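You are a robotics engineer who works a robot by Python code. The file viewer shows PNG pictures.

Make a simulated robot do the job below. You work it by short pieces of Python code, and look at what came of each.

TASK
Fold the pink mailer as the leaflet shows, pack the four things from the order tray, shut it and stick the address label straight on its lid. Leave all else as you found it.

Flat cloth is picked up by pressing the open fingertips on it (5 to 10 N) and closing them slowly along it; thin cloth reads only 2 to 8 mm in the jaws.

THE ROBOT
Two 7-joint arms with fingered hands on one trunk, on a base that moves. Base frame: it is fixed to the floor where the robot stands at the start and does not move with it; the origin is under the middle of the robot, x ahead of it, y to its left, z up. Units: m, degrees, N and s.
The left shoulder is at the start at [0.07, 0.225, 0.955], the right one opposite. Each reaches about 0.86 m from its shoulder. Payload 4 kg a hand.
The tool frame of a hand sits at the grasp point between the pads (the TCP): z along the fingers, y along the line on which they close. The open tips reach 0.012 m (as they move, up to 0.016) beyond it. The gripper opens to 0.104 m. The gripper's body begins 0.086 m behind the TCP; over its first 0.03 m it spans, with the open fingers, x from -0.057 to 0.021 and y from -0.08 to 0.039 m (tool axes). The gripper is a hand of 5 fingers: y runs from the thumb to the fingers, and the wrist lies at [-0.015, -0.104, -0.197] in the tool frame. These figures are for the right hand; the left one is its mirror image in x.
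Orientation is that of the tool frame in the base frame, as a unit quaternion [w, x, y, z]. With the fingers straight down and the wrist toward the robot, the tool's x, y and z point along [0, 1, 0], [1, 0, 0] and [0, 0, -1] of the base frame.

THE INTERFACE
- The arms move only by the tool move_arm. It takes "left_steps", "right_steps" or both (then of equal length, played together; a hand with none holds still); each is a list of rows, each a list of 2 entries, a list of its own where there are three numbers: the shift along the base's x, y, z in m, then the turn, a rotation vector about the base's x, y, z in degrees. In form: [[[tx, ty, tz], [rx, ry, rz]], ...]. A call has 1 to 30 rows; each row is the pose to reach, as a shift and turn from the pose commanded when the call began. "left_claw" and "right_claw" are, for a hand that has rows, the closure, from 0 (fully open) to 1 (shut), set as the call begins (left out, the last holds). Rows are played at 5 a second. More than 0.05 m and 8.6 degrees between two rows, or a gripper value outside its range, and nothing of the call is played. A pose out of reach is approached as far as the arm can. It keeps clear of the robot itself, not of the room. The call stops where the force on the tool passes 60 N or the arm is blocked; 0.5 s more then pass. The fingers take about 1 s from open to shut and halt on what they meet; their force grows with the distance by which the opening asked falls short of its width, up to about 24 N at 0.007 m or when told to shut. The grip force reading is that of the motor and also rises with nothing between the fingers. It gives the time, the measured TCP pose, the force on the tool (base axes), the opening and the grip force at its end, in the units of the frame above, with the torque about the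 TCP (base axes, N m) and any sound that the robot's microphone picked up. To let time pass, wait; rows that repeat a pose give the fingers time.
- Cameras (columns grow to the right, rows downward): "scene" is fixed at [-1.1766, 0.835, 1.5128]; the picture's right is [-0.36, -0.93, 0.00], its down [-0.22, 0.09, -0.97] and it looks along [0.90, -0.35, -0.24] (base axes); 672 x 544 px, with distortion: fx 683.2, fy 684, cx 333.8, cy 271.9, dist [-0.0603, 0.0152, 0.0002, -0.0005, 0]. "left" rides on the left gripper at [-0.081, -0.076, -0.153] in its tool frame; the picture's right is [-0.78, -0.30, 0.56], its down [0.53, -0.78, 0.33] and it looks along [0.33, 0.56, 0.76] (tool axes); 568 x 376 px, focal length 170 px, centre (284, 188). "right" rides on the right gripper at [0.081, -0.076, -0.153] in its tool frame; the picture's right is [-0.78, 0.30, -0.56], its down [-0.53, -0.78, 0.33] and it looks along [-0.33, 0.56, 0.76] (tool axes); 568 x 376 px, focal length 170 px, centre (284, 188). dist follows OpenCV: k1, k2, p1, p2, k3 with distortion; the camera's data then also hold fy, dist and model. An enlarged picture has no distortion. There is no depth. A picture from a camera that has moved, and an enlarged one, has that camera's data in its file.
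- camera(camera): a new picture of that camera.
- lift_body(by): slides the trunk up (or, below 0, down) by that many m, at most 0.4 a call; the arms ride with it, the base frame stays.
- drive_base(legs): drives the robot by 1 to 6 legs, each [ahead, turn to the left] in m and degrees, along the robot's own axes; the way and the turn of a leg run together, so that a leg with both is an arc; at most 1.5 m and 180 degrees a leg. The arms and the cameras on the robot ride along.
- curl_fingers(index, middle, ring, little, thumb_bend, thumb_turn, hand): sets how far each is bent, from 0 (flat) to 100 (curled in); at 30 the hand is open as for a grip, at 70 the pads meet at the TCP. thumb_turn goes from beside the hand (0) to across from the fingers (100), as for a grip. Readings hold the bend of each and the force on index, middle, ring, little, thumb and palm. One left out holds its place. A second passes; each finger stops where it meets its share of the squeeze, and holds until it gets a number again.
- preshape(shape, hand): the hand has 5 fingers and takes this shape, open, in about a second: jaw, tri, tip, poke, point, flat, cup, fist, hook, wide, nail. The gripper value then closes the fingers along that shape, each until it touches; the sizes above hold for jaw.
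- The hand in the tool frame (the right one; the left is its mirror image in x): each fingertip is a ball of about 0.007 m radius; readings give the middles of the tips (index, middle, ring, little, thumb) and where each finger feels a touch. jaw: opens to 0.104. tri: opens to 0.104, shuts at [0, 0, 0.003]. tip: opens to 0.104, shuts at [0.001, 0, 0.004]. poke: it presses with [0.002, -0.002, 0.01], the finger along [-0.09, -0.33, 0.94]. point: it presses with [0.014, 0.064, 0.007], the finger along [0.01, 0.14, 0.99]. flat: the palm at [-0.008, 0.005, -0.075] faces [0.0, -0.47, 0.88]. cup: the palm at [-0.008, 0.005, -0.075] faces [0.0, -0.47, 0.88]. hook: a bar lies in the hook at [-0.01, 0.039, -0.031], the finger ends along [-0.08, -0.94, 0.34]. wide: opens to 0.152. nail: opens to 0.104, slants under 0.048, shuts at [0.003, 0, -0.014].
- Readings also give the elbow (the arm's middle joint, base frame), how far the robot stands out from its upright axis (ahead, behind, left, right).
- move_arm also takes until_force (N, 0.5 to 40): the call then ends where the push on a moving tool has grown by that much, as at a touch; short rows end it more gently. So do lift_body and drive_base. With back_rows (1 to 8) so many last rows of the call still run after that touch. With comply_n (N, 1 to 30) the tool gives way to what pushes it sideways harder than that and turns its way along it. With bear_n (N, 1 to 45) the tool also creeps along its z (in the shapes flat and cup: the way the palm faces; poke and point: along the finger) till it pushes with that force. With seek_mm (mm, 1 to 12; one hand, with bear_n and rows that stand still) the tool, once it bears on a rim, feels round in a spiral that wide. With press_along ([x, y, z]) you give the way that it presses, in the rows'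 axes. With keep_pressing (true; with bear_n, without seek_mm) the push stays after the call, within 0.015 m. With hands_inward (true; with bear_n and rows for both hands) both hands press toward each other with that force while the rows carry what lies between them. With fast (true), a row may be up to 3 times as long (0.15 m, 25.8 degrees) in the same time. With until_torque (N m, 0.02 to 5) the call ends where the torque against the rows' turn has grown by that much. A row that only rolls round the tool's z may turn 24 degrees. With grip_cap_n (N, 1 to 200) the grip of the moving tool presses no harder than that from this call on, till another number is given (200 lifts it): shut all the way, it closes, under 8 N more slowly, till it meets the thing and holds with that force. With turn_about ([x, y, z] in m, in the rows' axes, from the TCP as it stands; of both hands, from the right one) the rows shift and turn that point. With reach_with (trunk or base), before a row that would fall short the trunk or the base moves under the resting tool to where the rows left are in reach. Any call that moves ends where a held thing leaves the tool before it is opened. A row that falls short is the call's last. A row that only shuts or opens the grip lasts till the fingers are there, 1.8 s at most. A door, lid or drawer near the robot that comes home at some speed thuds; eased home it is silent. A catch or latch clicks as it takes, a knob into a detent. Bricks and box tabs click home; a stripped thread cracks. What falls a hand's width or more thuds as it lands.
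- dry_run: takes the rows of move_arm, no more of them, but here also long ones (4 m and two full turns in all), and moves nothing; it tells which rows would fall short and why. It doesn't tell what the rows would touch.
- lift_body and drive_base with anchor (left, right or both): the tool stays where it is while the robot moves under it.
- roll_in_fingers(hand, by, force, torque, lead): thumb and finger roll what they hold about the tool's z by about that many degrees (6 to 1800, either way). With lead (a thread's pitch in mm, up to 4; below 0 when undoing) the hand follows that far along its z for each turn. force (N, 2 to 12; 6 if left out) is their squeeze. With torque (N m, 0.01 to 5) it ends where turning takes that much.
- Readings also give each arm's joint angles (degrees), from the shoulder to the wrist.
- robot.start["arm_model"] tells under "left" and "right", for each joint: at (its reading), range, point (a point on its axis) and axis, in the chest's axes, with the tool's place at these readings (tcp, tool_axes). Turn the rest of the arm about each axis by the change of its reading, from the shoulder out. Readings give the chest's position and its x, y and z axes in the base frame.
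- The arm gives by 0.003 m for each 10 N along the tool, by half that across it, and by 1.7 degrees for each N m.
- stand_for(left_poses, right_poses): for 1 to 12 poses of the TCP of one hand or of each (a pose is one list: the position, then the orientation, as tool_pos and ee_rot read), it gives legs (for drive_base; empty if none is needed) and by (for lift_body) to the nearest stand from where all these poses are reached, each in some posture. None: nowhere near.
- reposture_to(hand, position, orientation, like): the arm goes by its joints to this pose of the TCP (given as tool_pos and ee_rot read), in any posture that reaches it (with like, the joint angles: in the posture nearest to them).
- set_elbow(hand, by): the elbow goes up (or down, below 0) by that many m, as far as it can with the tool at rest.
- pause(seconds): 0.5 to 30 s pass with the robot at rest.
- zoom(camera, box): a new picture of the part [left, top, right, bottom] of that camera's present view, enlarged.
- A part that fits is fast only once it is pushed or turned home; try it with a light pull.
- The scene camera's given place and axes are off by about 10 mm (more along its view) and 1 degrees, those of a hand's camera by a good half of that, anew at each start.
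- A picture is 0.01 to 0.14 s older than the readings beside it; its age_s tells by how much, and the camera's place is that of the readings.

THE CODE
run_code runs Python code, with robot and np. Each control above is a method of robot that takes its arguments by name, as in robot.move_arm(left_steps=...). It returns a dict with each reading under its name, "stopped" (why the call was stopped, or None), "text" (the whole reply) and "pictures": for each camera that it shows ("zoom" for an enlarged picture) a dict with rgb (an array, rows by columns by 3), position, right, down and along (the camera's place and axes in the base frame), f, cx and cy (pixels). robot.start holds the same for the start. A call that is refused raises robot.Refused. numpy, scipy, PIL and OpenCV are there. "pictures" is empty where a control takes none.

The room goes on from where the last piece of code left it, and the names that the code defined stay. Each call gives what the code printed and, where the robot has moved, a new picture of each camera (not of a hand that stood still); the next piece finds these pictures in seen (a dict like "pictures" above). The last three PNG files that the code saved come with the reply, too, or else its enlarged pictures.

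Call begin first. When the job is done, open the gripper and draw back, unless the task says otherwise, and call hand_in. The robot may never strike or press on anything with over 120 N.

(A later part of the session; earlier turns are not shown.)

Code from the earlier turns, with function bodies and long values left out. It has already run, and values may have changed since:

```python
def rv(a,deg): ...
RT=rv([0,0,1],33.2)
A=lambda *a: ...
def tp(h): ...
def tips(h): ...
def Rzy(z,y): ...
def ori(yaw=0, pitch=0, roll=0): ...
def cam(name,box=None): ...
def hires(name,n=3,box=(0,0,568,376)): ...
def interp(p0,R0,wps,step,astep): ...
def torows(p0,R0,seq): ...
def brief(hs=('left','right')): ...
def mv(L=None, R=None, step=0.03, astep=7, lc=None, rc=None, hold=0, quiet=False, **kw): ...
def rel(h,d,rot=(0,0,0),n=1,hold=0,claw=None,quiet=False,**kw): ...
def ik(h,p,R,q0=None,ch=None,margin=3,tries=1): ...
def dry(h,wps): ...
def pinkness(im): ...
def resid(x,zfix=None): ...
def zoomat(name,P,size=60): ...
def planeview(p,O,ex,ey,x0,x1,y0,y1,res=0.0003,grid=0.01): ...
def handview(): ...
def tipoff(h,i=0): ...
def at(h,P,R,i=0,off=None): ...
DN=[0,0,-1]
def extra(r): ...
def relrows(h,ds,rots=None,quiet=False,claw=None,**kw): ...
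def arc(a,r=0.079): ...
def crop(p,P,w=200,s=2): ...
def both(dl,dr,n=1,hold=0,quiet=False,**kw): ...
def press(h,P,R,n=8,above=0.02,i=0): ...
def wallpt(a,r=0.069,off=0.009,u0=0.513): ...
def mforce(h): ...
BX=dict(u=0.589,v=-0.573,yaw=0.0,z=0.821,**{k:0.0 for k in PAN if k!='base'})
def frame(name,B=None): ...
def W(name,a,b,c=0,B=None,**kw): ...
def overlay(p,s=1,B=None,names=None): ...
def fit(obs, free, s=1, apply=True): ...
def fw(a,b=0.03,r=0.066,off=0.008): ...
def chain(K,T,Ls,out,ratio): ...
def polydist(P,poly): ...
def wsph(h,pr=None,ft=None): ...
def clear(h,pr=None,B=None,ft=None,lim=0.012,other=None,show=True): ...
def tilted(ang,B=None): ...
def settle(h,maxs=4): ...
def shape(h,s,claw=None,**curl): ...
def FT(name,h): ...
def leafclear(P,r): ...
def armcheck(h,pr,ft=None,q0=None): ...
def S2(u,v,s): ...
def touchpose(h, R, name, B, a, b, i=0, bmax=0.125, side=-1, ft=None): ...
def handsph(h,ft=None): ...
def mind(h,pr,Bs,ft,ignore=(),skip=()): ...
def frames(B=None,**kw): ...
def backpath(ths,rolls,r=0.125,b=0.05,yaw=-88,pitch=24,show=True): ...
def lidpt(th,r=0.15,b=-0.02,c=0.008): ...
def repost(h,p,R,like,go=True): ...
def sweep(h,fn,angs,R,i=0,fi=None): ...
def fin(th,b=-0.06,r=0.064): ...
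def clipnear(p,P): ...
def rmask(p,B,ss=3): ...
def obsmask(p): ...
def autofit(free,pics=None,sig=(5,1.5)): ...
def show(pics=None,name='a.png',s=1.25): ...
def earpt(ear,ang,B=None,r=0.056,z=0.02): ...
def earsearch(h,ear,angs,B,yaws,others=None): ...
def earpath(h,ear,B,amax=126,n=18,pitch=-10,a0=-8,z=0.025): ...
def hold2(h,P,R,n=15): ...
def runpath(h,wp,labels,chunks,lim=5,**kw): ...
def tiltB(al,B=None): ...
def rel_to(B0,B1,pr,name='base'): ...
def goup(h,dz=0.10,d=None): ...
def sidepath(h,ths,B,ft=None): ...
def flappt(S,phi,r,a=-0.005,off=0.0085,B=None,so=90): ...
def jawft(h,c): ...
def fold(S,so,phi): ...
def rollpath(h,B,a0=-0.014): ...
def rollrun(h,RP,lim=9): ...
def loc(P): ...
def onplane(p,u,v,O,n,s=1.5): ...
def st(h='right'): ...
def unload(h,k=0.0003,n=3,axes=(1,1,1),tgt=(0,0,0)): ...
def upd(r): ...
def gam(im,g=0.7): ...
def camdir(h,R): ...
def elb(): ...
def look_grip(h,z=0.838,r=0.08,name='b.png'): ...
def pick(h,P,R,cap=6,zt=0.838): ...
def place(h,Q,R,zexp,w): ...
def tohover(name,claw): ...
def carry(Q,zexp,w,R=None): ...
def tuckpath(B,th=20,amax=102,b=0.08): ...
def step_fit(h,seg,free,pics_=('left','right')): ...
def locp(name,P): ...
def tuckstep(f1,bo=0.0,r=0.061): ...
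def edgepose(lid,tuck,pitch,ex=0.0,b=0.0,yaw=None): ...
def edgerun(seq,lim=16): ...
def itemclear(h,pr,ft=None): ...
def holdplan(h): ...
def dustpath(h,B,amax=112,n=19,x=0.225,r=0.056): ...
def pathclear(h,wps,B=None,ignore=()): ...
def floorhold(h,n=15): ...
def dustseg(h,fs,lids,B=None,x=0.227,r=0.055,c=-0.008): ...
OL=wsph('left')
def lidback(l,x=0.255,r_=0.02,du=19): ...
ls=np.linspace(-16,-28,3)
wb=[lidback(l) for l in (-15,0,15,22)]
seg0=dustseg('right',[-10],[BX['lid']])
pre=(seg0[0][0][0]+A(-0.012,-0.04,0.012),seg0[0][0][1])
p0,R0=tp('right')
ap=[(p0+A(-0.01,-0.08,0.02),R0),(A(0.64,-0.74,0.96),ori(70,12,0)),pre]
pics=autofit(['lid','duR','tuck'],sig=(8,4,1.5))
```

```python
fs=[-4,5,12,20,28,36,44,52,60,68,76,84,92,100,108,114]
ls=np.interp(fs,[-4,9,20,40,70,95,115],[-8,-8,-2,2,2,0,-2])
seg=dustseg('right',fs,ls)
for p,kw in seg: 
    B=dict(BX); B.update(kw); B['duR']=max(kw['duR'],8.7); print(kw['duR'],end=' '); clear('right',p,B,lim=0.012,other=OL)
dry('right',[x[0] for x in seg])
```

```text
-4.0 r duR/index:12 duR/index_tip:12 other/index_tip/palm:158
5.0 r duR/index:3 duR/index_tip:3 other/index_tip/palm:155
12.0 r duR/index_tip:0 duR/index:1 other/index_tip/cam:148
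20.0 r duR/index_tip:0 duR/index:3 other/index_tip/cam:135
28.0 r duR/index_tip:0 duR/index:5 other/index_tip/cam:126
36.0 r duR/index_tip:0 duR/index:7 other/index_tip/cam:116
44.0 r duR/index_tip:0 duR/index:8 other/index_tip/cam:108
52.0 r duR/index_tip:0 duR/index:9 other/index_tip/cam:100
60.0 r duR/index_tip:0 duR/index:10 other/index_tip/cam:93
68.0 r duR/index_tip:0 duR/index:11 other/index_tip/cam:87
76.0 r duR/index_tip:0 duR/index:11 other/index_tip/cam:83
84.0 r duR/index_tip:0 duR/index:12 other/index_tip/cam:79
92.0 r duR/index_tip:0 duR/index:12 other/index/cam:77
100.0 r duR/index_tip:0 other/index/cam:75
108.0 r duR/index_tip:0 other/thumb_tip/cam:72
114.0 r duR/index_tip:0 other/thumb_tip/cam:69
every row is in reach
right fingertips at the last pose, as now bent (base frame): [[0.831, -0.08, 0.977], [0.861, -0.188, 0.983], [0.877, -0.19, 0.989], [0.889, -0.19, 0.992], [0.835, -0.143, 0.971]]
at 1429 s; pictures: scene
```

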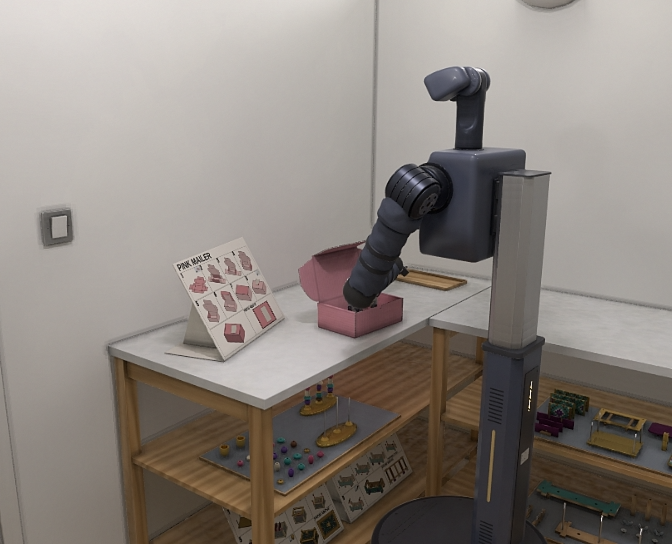

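```python
mv(R=[seg[0][0]],step=0.008,hold=1,quiet=True)
i=runpath('right',[x[0] for x in seg[1:]],fs[1:],[3,5,6,7,8],lim=3.8)
BX.update(seg[i][1])
pics=autofit(['lid','duR'],sig=(8,4,1.5)); show(pics); print(locp('duR',tips('right')[0]))
```

```text
20 [ 0.5 -0.3 -0.4] [1.0, 0.0, 0.0, 0.1, 0.0, 0.1] other [-2.6  2.4 14.9]
36 [ 1. -1. -0.] [0.8, 0.1, 0.0, 0.0, 0.0, 0.1] other [-2.4  1.6 15.3]
44 [ 1.1 -0.8  0.3] [1.7, 0.0, 0.0, 0.0, 0.0, 0.0] other [-2.1  2.1 15.6]
52 [ 1.6 -1.7 -0.6] [2.1, 0.0, 0.0, 0.0, 0.0, 0.1] other [-2.4  2.8 15.1]
60 [ 2.5 -1.6 -0.1] [2.5, 0.1, 0.0, 0.0, 0.0, 0.1] other [-2.3  1.5 15.1]
{'lid': 21.1, 'duR': 42.6} rms 0.323
[ 0.2346 -0.1459 -0.0106]
at 1439 s; pictures: scene, right, a.png
```

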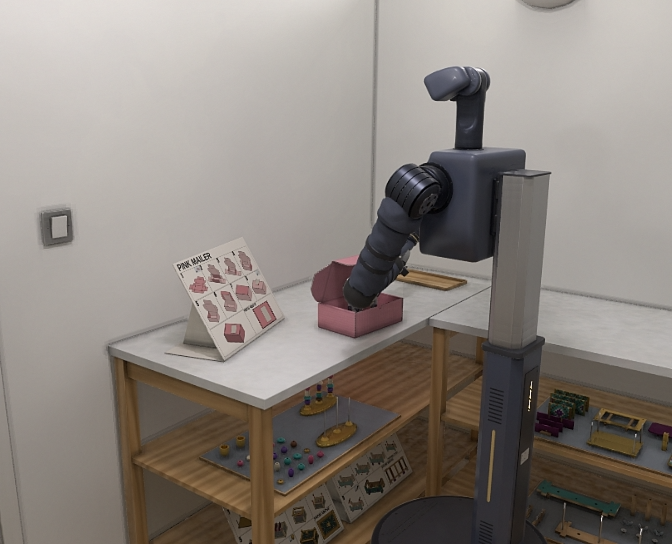

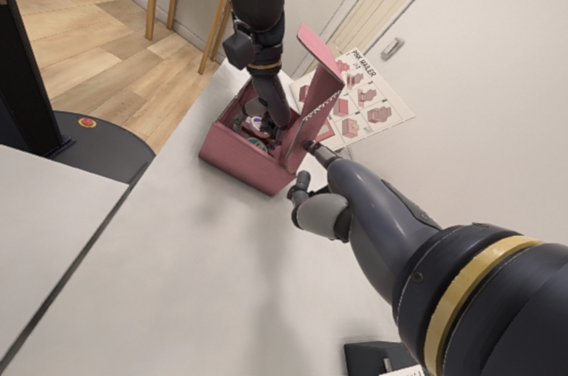

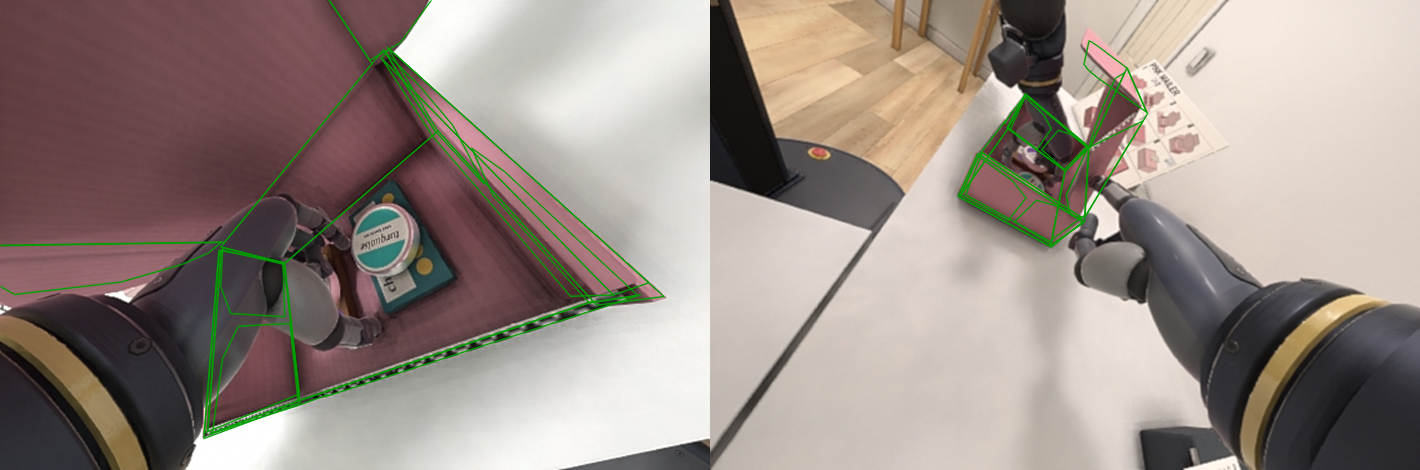

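```python
BX['tuck']=74
pics=autofit(['lid','duR','tuck'],pics,sig=(4,1.5))
pL,RL=tp('left'); tI=tips('left')[0]; bax=rv([0,0,1],BX['yaw'])@A(0,1,0); aax=rv([0,0,1],BX['yaw'])@A(1,0,0)
def tiltL(d): Q=rv(bax,d); return (tI+Q@(pL-tI)+aax*0.007*np.radians(d),Q@RL)
for d,l in [(0,21),(4,21),(8,16),(12,10),(16,5),(20,0)]:
    B=dict(BX); B['lid']=l; B['duR']=np.interp(l,[2,21],[60,43]); print(d,l,end=' '); clear('left',tiltL(d),B,lim=0.022)
dry('left',[tiltL(d) for d in (6,12,18)])
```

```text
{'lid': 25.2, 'duR': 36.1, 'tuck': 67.5} rms 0.240
0 21 l base/thumb_tip:3 base/index_tip:3 table/thumb_tip:5 table/index_tip:5 base/index:18 front/thumb_tip:22
4 21 l base/index_tip:3 table/index_tip:5 base/thumb_tip:8 tuck/wrist:8 table/thumb_tip:10 base/index:18
8 16 l base/index_tip:3 table/index_tip:5 tuck/wrist:9 base/thumb_tip:14 base/index:17 back/index:20
12 10 l base/index_tip:3 table/index_tip:5 tuck/wrist:13 base/index:16 back/index:17 base/thumb_tip:19 lid/middle:22
16 5 l base/index_tip:3 table/index_tip:5 tuck/wrist:11 back/index:14 base/index:16 lid/middle:17 lid/index:18 lid/ring:19 lid/palm:19 back/middle:20 back/index_tip:21
20 0 l base/index_tip:3 table/index_tip:5 tuck/wrist:10 back/index:11 lid/middle:12 lid/index:13 back/middle:14 lid/ring:14 lid/palm:14 base/index:15 back/ring:18 back/palm:19 back/index_tip:20 lid/little:21
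every row is in reach
left fingertips at the last pose, as now bent (base frame): [[0.789, 0.009, 0.823], [0.769, -0.002, 0.886], [0.762, 0.011, 0.897], [0.758, 0.021, 0.903], [0.722, -0.026, 0.848]]
at 1439 s; pictures: scene
```

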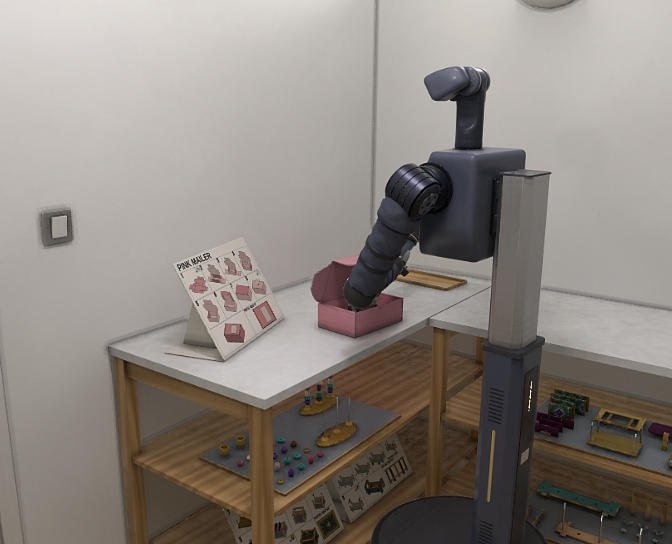

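```python
print([itemclear('left',tiltL(d)) for d in (0,10,18)])
def tiltstep(h,d,n=12):
    p,R=tp(h); t=tips(h)[0]; bax=rv([0,0,1],BX['yaw'])@A(0,1,0); aax=rv([0,0,1],BX['yaw'])@A(1,0,0); k=int(np.ceil(abs(d)/1.5)); rows=[]
    for i in range(1,k+1):
        dd=d*i/k; Q=rv(bax,dd); rows.append([(RT@(t+Q@(p-t)+aax*0.007*np.radians(dd)-p)).tolist(),(RT@bax*dd).tolist()])
    r=upd(robot.move_arm(**{h+'_steps':rows+[rows[-1]]*3},bear_n=n,press_along=DN,keep_pressing=True)); extra(r)
    if r['stopped']: print('STOPPED',r['stopped'])
    brief(['left','right'])
tiltstep('left',10)
BX.update(lid=17,duR=45)
pics=autofit(['lid','duR','tuck'],sig=(8,4,1.5)); show(pics); print(locp('duR',tips('right')[0]))
```

```text
[(0.0053, 'index_tip'), (0.0053, 'index_tip'), (0.0053, 'index_tip')]
L p [ 0.6268 -0.4255  0.842 ] z [-0.14  0.14 -0.98] y [ 0.99 -0.08 -0.15] F [-4.2  3.4 13.5] ff [14.6, 0.0, 0.1, 0.1, 0.1, 0.0] w 0.07 q [ 32  -4 -67  80   0 -90  62]
R p [ 0.6444 -0.6621  0.9287] z [ 0.04  0.2  -0.98] y [0.2  0.96 0.21] F [ 2.5 -1.4  0.9] ff [2.9, 0.0, 0.0, 0.0, 0.1, 0.1] w 0.0457 q [ 27  55 -33  78 109 -74 -85]
{'lid': 18.8, 'duR': 45.6, 'tuck': 68.3} rms 0.478
[ 0.2342 -0.1477 -0.0099]
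at 1441 s; pictures: scene, left, a.png
```

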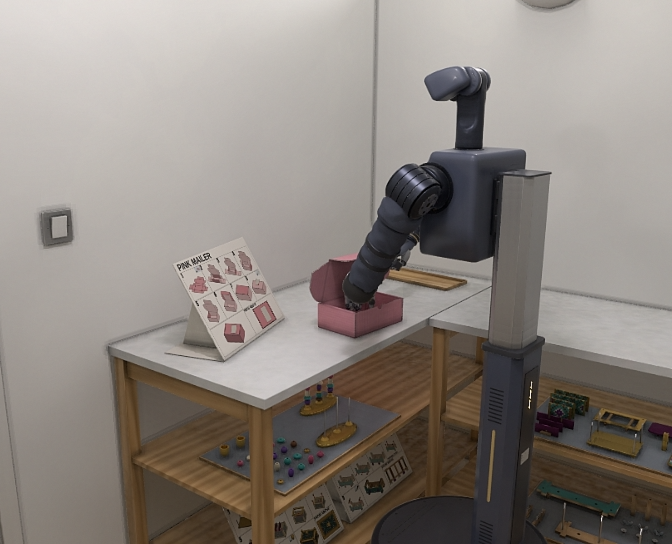

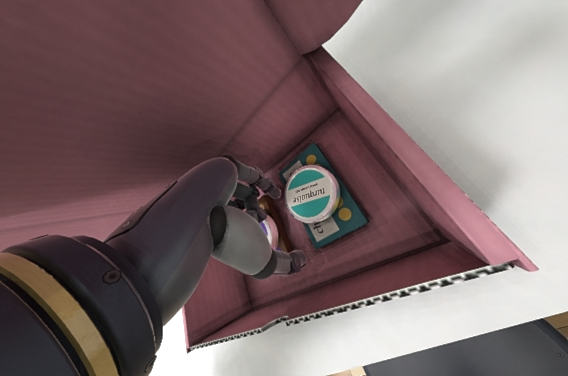

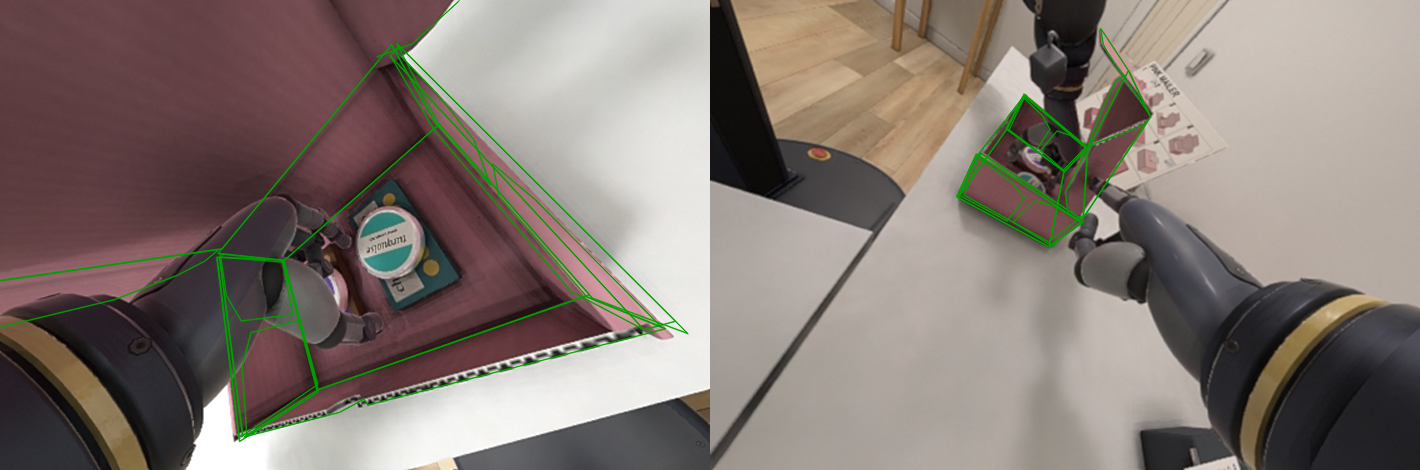

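```python
tiltstep('left',8,n=11)
BX.update(lid=10,duR=52)
pics=autofit(['u','v','yaw','lid','duR','tuck'],sig=(8,4,1.5)); show(pics); print(locp('duR',tips('right')[0])); clear('left',lim=0.02)
```

```text
L p [ 0.6322 -0.4277  0.8461] z [-0.28  0.16 -0.95] y [ 0.95 -0.07 -0.29] F [-0.8 -0.7 10.7] ff [11.7, 0.0, 0.0, 0.1, 0.0, 0.0] w 0.0672 q [ 35  -6 -63  75   7 -92  57]
R p [ 0.6444 -0.6637  0.9263] z [ 0.05  0.2  -0.98] y [0.2  0.96 0.21] F [ 2.5 -1.8  0.5] ff [2.2, 0.0, 0.0, 0.0, 0.0, 0.0] w 0.0479 q [ 27  55 -33  78 109 -74 -85]
{'u': 0.6313, 'v': -0.4272, 'yaw': -7.2, 'lid': 10.5, 'duR': 59.8, 'tuck': 67.9} rms 0.163
[ 0.2326 -0.15   -0.0166]
l tuck/wrist:-11 base/index_tip:1 table/index_tip:3 back/index:13 lid/middle:14 base/index:15 lid/ring:16 lid/palm:16 lid/index:17 tuck/cam:18 back/middle:19 back/index_tip:19
at 1444 s; pictures: scene, left, a.png
```

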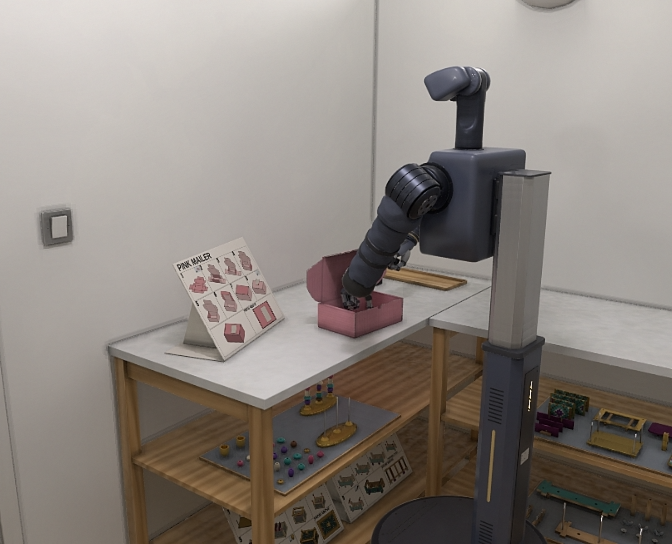

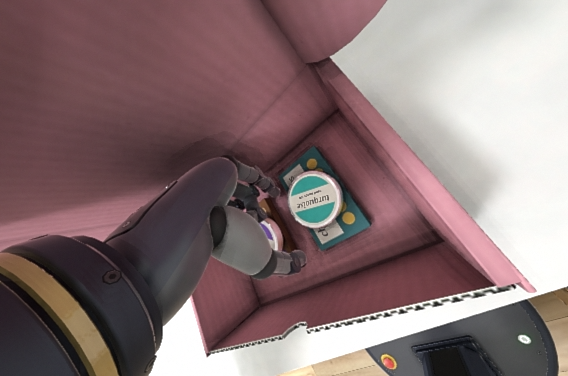

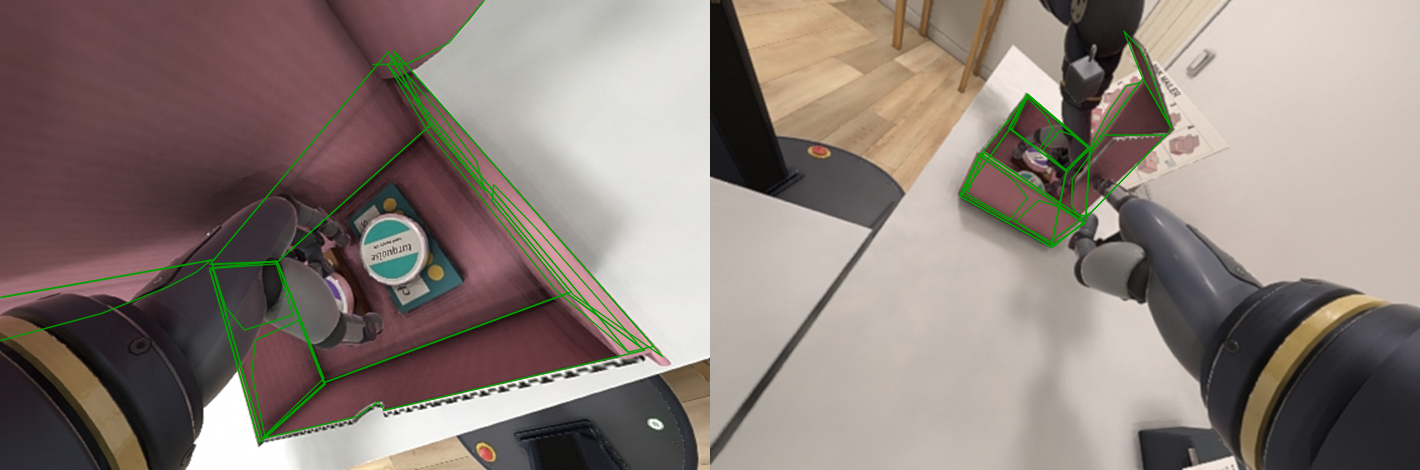

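```python
pics=autofit(['u','back','lid','duR'],pics,sig=(4,1.5)); print(locp('duR',tips('right')[0]))
l0=BX['lid']
fs=[62,70,78,86,94]
seg=dustseg('right',fs,[l0-2]*5,x=0.23,r=0.052)
i=runpath('right',[x[0] for x in seg],fs,[1,2,3,5],lim=4.5)
BX.update(seg[i-1][1])
pics=autofit(['lid','duR'],sig=(8,4,1.5)); show(pics); print(locp('duR',tips('right')[0]))
```

```text
{'u': 0.6313, 'back': 88.2, 'lid': 7.9, 'duR': 55.5} rms 0.161
[ 0.2318 -0.1494 -0.0144]
62 [ 0.8 -1.8 -0.2] [2.1, 0.0, 0.0, 0.0, 0.1, 0.0] other [-0.4 -1.4 10.3]
70 [ 0.4 -1.3 -0.2] [2.1, 0.0, 0.1, 0.0, 0.0, 0.1] other [ 1.5 -0.6 10.2]
78 [ 0.3 -1.7 -0.3] [1.3, 0.1, 0.1, 0.0, 0.1, 0.1] other [ 0.8 -1.9 11.7]
94 [-0.3 -1.   0.2] [1.2, 0.0, 0.0, 0.0, 0.0, 0.0] other [-0.  -0.9 11.2]
{'lid': 7.6, 'duR': 93.7} rms 0.241
[ 0.2235 -0.1554 -0.0142]
at 1451 s; pictures: scene, right, left, a.png
```

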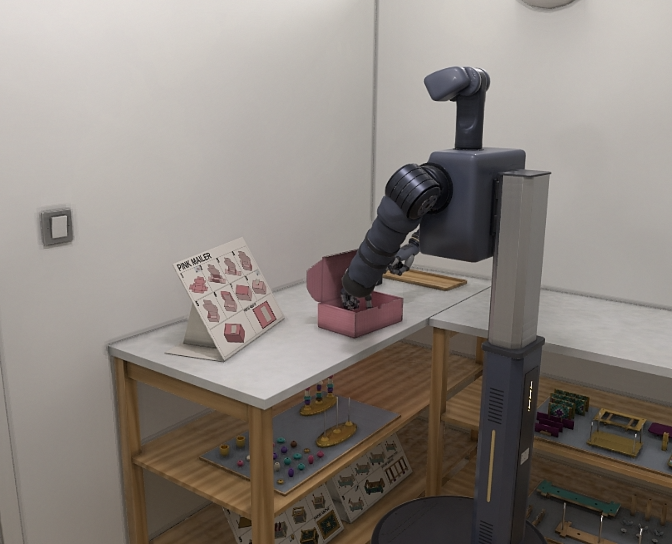

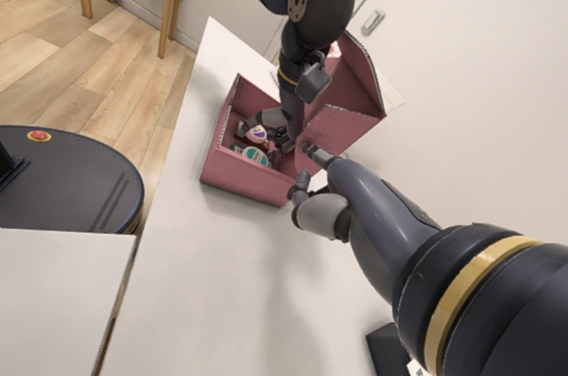

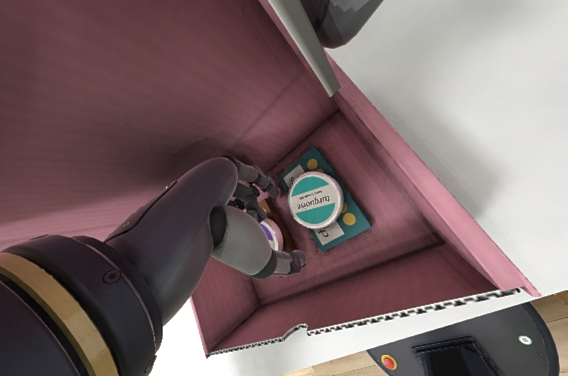

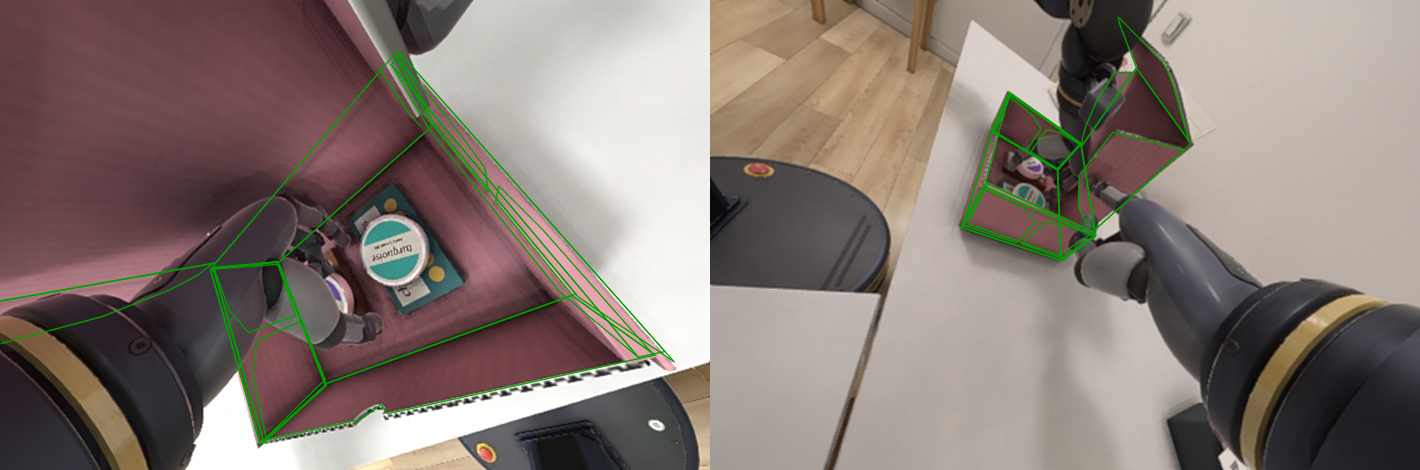

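```python
for f in (94,105,115,122):
    B=dict(BX); B['duR']=f; print(f,end=' '); clear('left',None,B,lim=0.03)
tiltstep('left',-8,n=12)
for f in (94,115,122):
    B=dict(BX); B['duR']=f; print(f,end=' '); clear('left',None,B,lim=0.03)
fs=[100,107,114,120]
seg=dustseg('right',fs,[6,5,4,3],x=0.228,r=0.053)
OL=wsph('left')
for p,kw in seg: 
    B=dict(BX); B.update(kw); print(kw['duR'],end=' '); clear('right',p,B,lim=0.012,other=OL)
```

```text
94 l tuck/wrist:-12 duR/cam:-4 base/index_tip:2 table/index_tip:4 back/index:10 lid/middle:11 lid/ring:13 lid/palm:13 lid/index:13 base/index:16 back/middle:16 back/index_tip:18 tuck/cam:18 table/index:18 lid/little:19 back/ring:21 back/palm:21 base/thumb_tip:26 front/thumb_tip:30 back/little:30
105 l tuck/wrist:-12 base/index_tip:2 duR/cam:2 table/index_tip:4 back/index:10 lid/middle:11 lid/ring:13 lid/palm:13 lid/index:13 base/index:16 back/middle:16 back/index_tip:18 tuck/cam:18 table/index:18 lid/little:19 back/ring:21 back/palm:21 base/thumb_tip:26 front/thumb_tip:30 back/little:30
115 l tuck/wrist:-12 base/index_tip:2 table/index_tip:4 back/index:10 lid/middle:11 duR/cam:11 lid/ring:13 lid/palm:13 lid/index:13 base/index:16 back/middle:16 back/index_tip:18 tuck/cam:18 table/index:18 lid/little:19 back/ring:21 back/palm:21 base/thumb_tip:26 front/thumb_tip:30 back/little:30
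122 l tuck/wrist:-12 base/index_tip:2 table/index_tip:4 back/index:10 lid/middle:11 lid/ring:13 lid/palm:13 lid/index:13 base/index:16 back/middle:16 back/index_tip:18 tuck/cam:18 table/index:18 lid/little:19 duR/cam:19 back/ring:21 back/palm:21 base/thumb_tip:26 duR/wrist:29 front/thumb_tip:30 back/little:30
L p [ 0.6305 -0.4256  0.8411] z [-0.14  0.14 -0.98] y [ 0.99 -0.07 -0.16] F [ 1.7 -1.  10.6] ff [10.0, 0.0, 0.0, 0.0, 0.0, 0.0] w 0.0644 q [ 32  -4 -67  79   0 -89  62]
R p [ 0.6118 -0.6285  0.9232] z [ 0.07  0.2  -0.98] y [0.38 0.9  0.21] F [ 1.  -1.7 -0.5] ff [1.0, 0.0, 0.0, 0.0, 0.1, 0.0] w 0.0442 q [ 15  62 -31  95 109 -55 -72]
94 l base/index_tip:3 table/index_tip:5 back/index:14 base/thumb_tip:15 table/thumb_tip:17 base/index:18 back/index_tip:19 tuck/wrist:21 duR/cam:21 lid/index:22 lid/middle:23 front/thumb_tip:26 lid/ring:26 lid/palm:26 back/middle:27
115 l base/index_tip:3 table/index_tip:5 back/index:14 base/thumb_tip:15 table/thumb_tip:17 base/index:18 back/index_tip:19 tuck/wrist:21 lid/index:22 lid/middle:23 front/thumb_tip:26 lid/ring:26 lid/palm:26 back/middle:27
122 l base/index_tip:3 table/index_tip:5 back/index:14 base/thumb_tip:15 table/thumb_tip:17 base/index:18 back/index_tip:19 tuck/wrist:21 lid/index:22 lid/middle:23 front/thumb_tip:26 lid/ring:26 lid/palm:26 back/middle:27
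100.0 r duR/index_tip:3 other/index/cam:36
107.0 r duR/index_tip:4 other/index/cam:33
114.0 r duR/index_tip:4 other/index/cam:32
120.0 r duR/index_tip:4 other/index/cam:32
at 1453 s; pictures: scene, left
```

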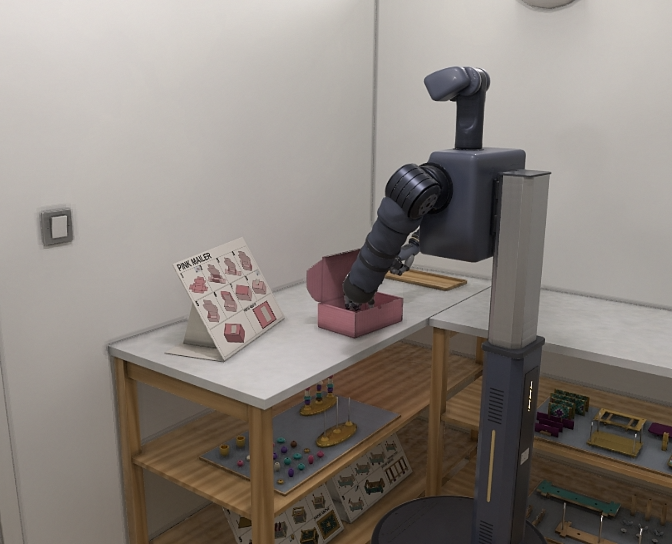

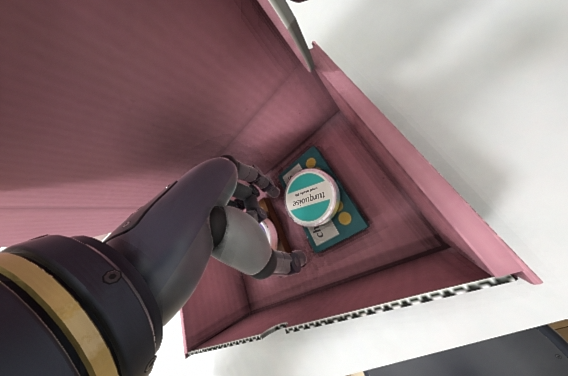

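```python
i=runpath('right',[x[0] for x in seg[:3]],fs,[1,3],lim=4.5)
BX.update(seg[i-1][1])
pics=autofit(['lid','duR'],sig=(8,4,1.5)); print(locp('duR',tips('right')[0])); show(pics,'b.png')
sb=dustseg('right',[100,85,68],[4,4,4],x=0.228,r=0.053)
mv(R=[x[0] for x in sb]+[(sb[-1][0][0]+A(-0.01,-0.03,0.005),sb[-1][0][1])],step=0.008,hold=3)
BX['duR']=88
pics=autofit(['lid','duR'],sig=(8,4,1.5)); show(pics)
```

```text
100 [-0.9 -1.3  0.1] [1.0, 0.1, 0.1, 0.1, 0.0, 0.0] other [ 0.8 -0.1 12.1]
114 [-0.9 -1.6 -0.6] [1.7, 0.0, 0.1, 0.1, 0.0, 0.0] other [ 2.2  0.7 12.3]
{'lid': 0.6, 'duR': 114.0} rms 0.333
[ 0.2251 -0.1558 -0.0082]
R p [ 0.6205 -0.6854  0.9273] z [ 0.05  0.2  -0.98] y [0.25 0.95 0.2 ] F [-0.2  0.4  0.7] ff [0.1, 0.1, 0.1, 0.0, 0.0, 0.0] w 0.046 q [ 21  60 -30  81 113 -71 -86]
{'lid': 4.7, 'duR': 82.0} rms 0.333
at 1459 s; pictures: scene, right, b.png, a.png
```

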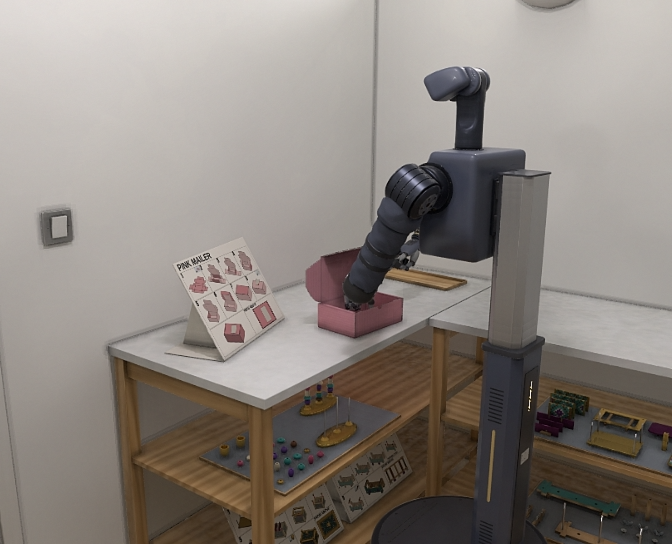

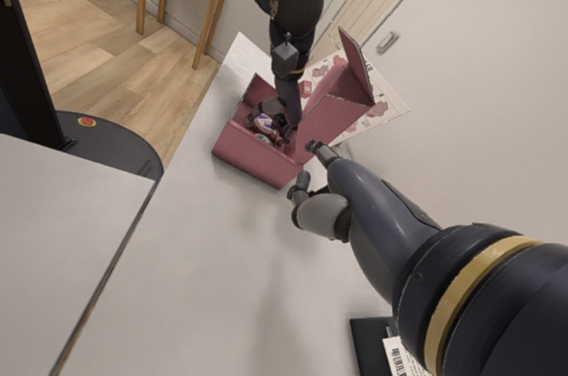

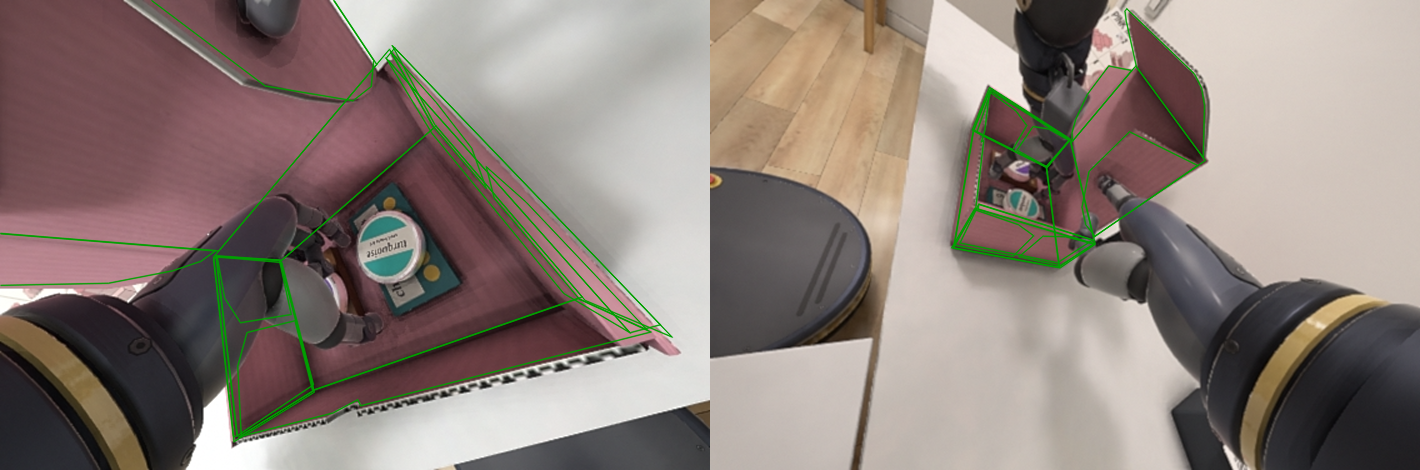

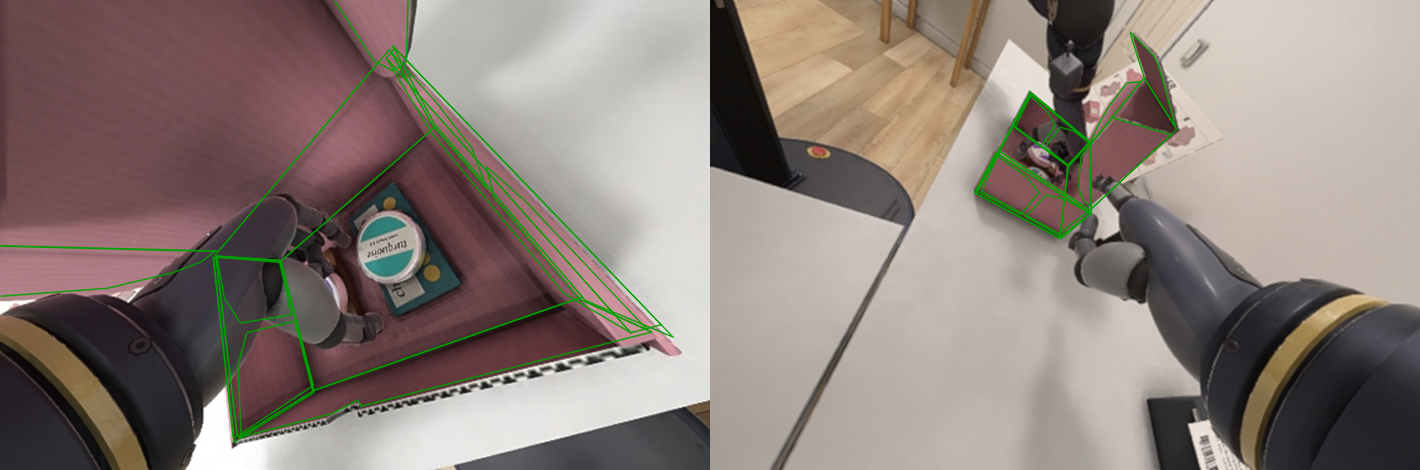

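```python
pics=autofit(['u','v','yaw','back','lid','duR'],pics,sig=(4,1.5))
sg=dustseg('right',[70,85,100,112,121],[BX['lid']]*3+[BX['lid']-3,BX['lid']-5],x=0.228,r=0.053)
i=runpath('right',[x[0] for x in sg],[70,85,100,112,121],[3,5],lim=4.5)
l_=BX['lid']
sb=dustseg('right',[105,88,70],[l_-2,l_,l_],x=0.228,r=0.053)
mv(R=[x[0] for x in sb]+[(sb[-1][0][0]+A(-0.01,-0.03,0.005),sb[-1][0][1])],step=0.008,hold=3)
BX['duR']=88
pics=autofit(['u','lid','duR'],sig=(8,4,1.5)); show(pics)
```

```text
{'u': 0.6305, 'v': -0.4258, 'yaw': -7.1, 'back': 87.7, 'lid': 5.0, 'duR': 80.5} rms 0.163
100 [-0.2 -0.7 -0.2] [0.7, 0.0, 0.1, 0.0, 0.0, 0.1] other [ 1.1 -0.5 13. ]
121 [-0.9 -1.8  0. ] [1.4, 0.0, 0.0, 0.0, 0.0, 0.1] other [ 0.  -1.1 12.5]
R p [ 0.6198 -0.6804  0.9284] z [ 0.06  0.2  -0.98] y [0.26 0.94 0.2 ] F [-0.4  0.1  0. ] ff [0.0, 0.0, 0.1, 0.0, 0.1, 0.0] w 0.0487 q [ 20  61 -30  83 113 -69 -84]
{'u': 0.6306, 'lid': 3.3, 'duR': 87.3} rms 0.157
at 1468 s; pictures: scene, right, a.png
```

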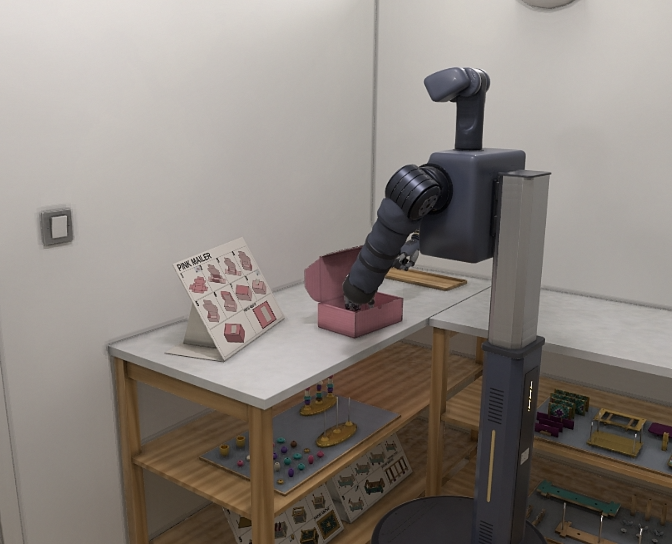

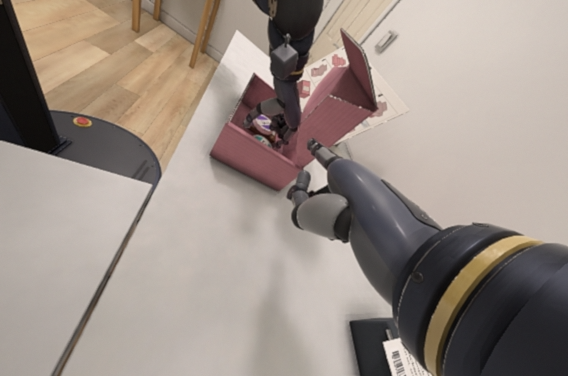

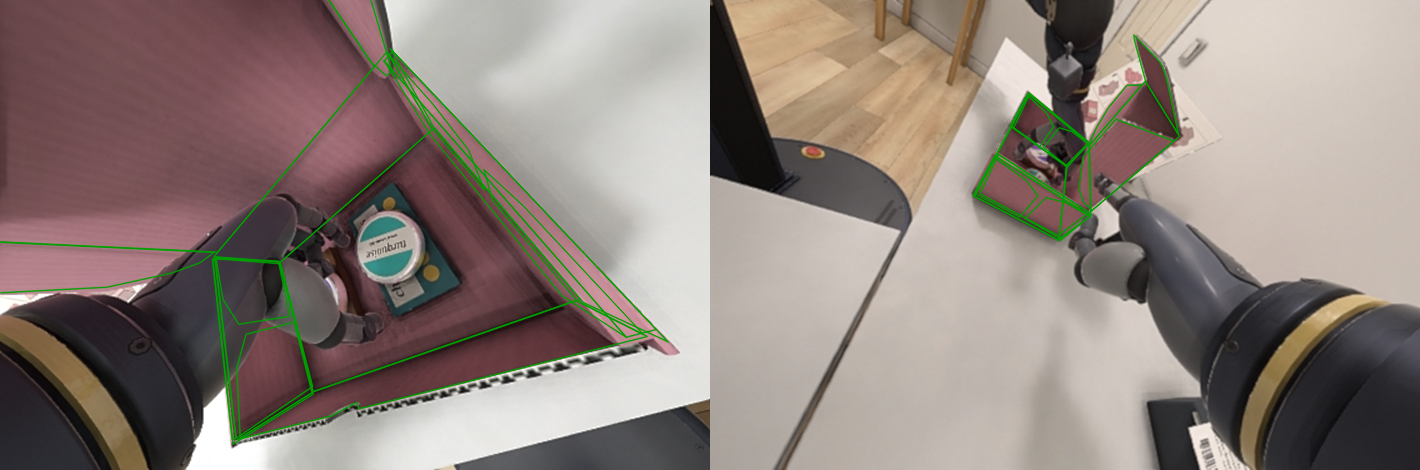

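```python
pR,RR=tp('right')
mv(R=[(pR+A(-0.03,-0.04,0.03),RR),(A(0.53,-0.72,0.99),ori(40,10,0))],step=0.015,hold=1); elb()
HP=holdplan('left'); pL,RL=tp('left')
out=[(pL+A(0,0,0.015),RL),HP[2],HP[1],HP[0],(W('base',-0.10,0.05,0.135),ori(-40+BX['yaw'],10,0))]
pathclear('left',out); print([itemclear('left',p) for p in out[:2]])
p0,R0=tp('left')
for pr in interp(p0,R0,out,0.02,6): clear('left',pr,lim=0.010)
```

```text
R p [ 0.5288 -0.7207  0.9905] z [ 0.13  0.11 -0.98] y [0.76 0.63 0.17] F [ 0.6 -0.3  0.5] ff [0.0, 0.0, 0.0, 0.1, 0.1, 0.0] w 0.0459 q [ 15 104 -56 116 165 -18 -97]
elbows [array([ 0.447, -0.141,  1.037]), array([ 0.21 , -0.86 ,  1.376])] chest z 1.312
l path clearance 0.0094 ('base', 'index_tip') at 0 / 22 leaf 0.214
[(0.0103, 'index_tip'), (0.0155, 'index_tip')]
l 
l 
l 
l 
l 
l 
l 
l 
l 
l 
l 
l 
l 
l 
l 
l
at 1471 s; pictures: scene, right
```

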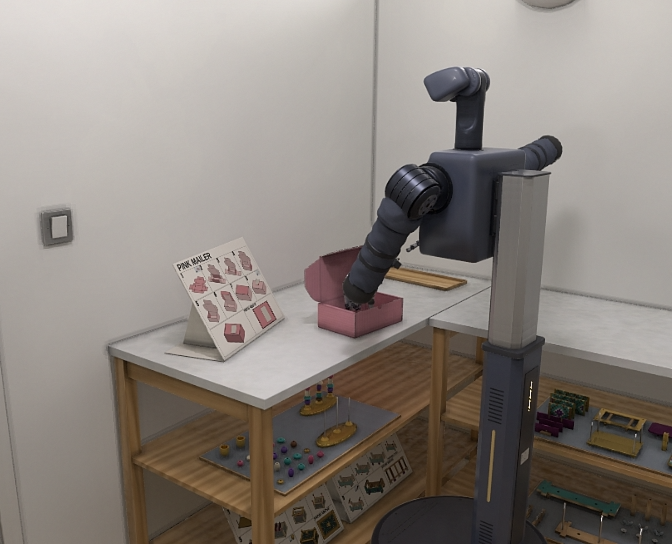

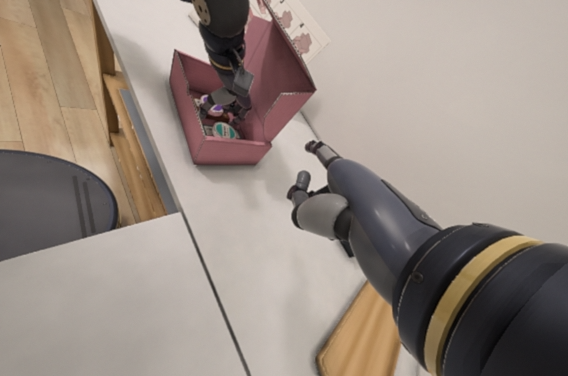

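```python
goup('left',0.015)
mv(L=out[1:],step=0.012,hold=1)
mv(L=[(W('base',-0.09,0.20,0.14),ori(-55+BX['yaw'],10,0))],step=0.02,hold=1)
r=upd(robot.set_elbow(hand='right',by=-0.15)); elb(); brief(['right'])
pics=autofit(['u','v','yaw','back','lid','tuck','duR','duL'],sig=(6,3,1.5)); show(pics)
```

```text
L p [ 0.5383 -0.3621  0.9569] z [ 0.12 -0.13 -0.98] y [ 0.67 -0.72  0.18] F [-0.5 -0.9 -0.5] ff [0.1, 0.1, 0.0, 0.0, 0.1, 0.0] w 0.0679 q [ 41  32 -84 130   9 -68  52]
L p [ 0.5654 -0.216   0.9605] z [ 0.08 -0.15 -0.99] y [ 0.46 -0.87  0.17] F [ 0.  -0.1 -0.8] ff [0.1, 0.0, 0.0, 0.0, 0.0, 0.0] w 0.0679 q [ 55  65 -90 131  41 -31  22]
elbows [array([0.416, 0.192, 1.225]), array([ 0.132, -0.838,  1.231])] chest z 1.313
R p [ 0.5294 -0.7198  0.9893] z [ 0.13  0.12 -0.98] y [0.76 0.63 0.17] F [ 0.4 -0.1  0.7] ff [0.1, 0.0, 0.0, 0.0, 0.1, 0.1] w 0.0459 q [ 126  113 -143  116  105  -43  -51]
{'u': 0.63, 'v': -0.4221, 'yaw': -6.8, 'back': 89.4, 'lid': -0.8, 'tuck': 71.6, 'duR': 88.8, 'duL': 1.9} rms 0.099
at 1481 s; pictures: scene, left, a.png
```

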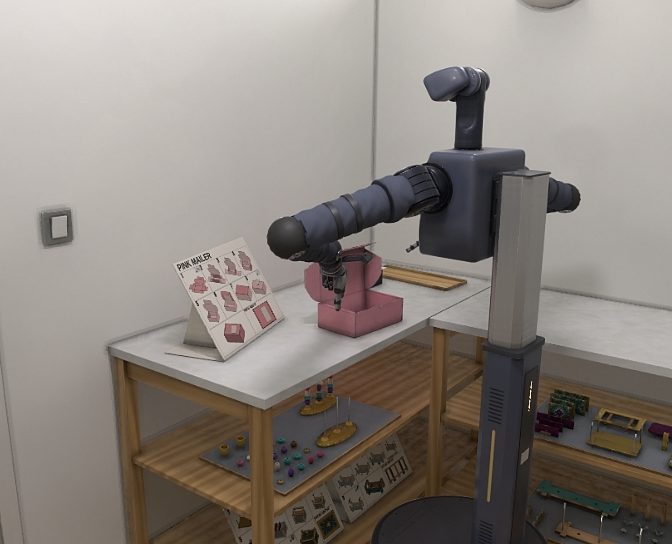

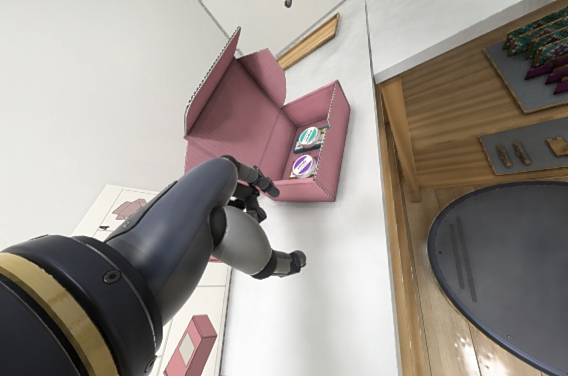

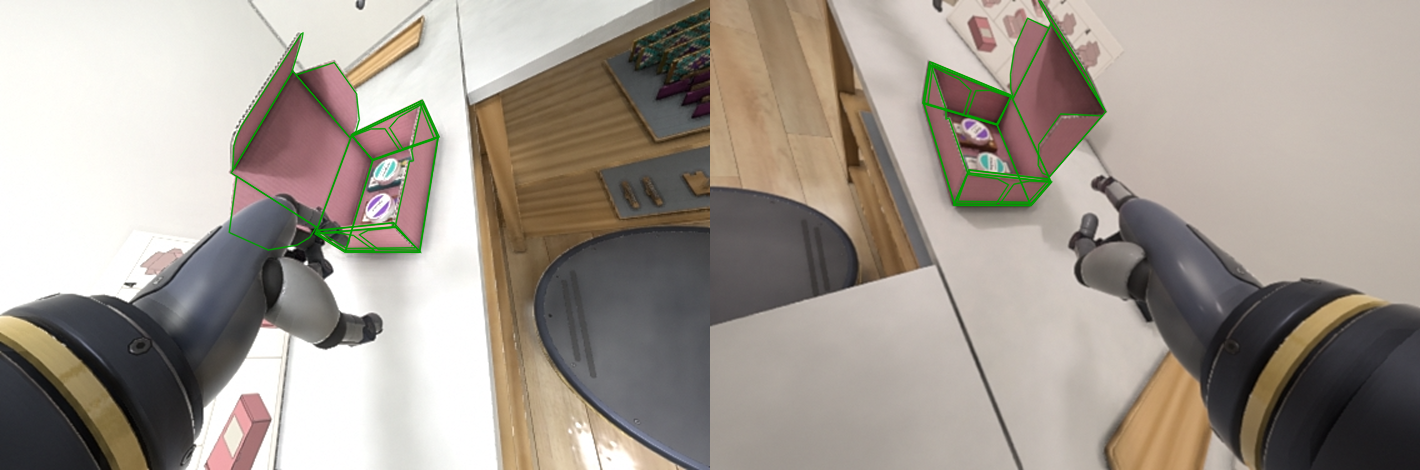

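```python
print([j['range'] for j in robot.start['arm_model']['right']['joints']] if 'joints' in robot.start['arm_model']['right'] else robot.start['arm_model']['right'].keys())
HP=holdplan('right'); pre=(W('base',-0.10,-0.05,0.135),ori(40+BX['yaw'],10,0))
q0=np.array([20,50,-50,110,130,-30,-100.])
for p in [tp('right'),pre]+HP: q0=armcheck('right',p,q0=q0)
```

```text
dict_keys(['at', 'range', 'point', 'axis', 'slides', 'tcp', 'tool_axes'])
r ik 0.0000 [ 18 103 -59 115 161 -19 -93] elbow [ 0.21 -0.86  1.37] wrist [ 0.43 -0.82  1.17] leaf 0.470 0.686 forearm z 0.295
r ik 0.0342 [-63 144  12 141 157  43 -50] elbow [ 0.47 -0.74  1.42] wrist [ 0.44 -0.57  1.16] leaf 0.324 0.538 forearm z 0.292
r ik 0.1333 [-63 144  13 141 161  57 -31] elbow [ 0.47 -0.74  1.42] wrist [ 0.44 -0.57  1.16] leaf 0.261 0.538 forearm z 0.294
r ik 0.1434 [-63 144  14 133 161  48 -29] elbow [ 0.47 -0.74  1.42] wrist [ 0.48 -0.58  1.15] leaf 0.225 0.509 forearm z 0.284
r ik 0.1658 [-63 144  12 127 161  32 -21] elbow [ 0.47 -0.74  1.42] wrist [ 0.5  -0.6   1.14] leaf 0.186 0.494 forearm z 0.275
r ik 0.1834 [-63 144  10 131 161  41 -21] elbow [ 0.47 -0.74  1.42] wrist [ 0.53 -0.61  1.14] leaf 0.176 0.481 forearm z 0.273
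r ik 0.1906 [-63 144  10 131 161  41 -21] elbow [ 0.47 -0.74  1.42] wrist [ 0.53 -0.61  1.14] leaf 0.173 0.482 forearm z 0.272
at 1481 s; pictures: none, as the robot has not moved
```

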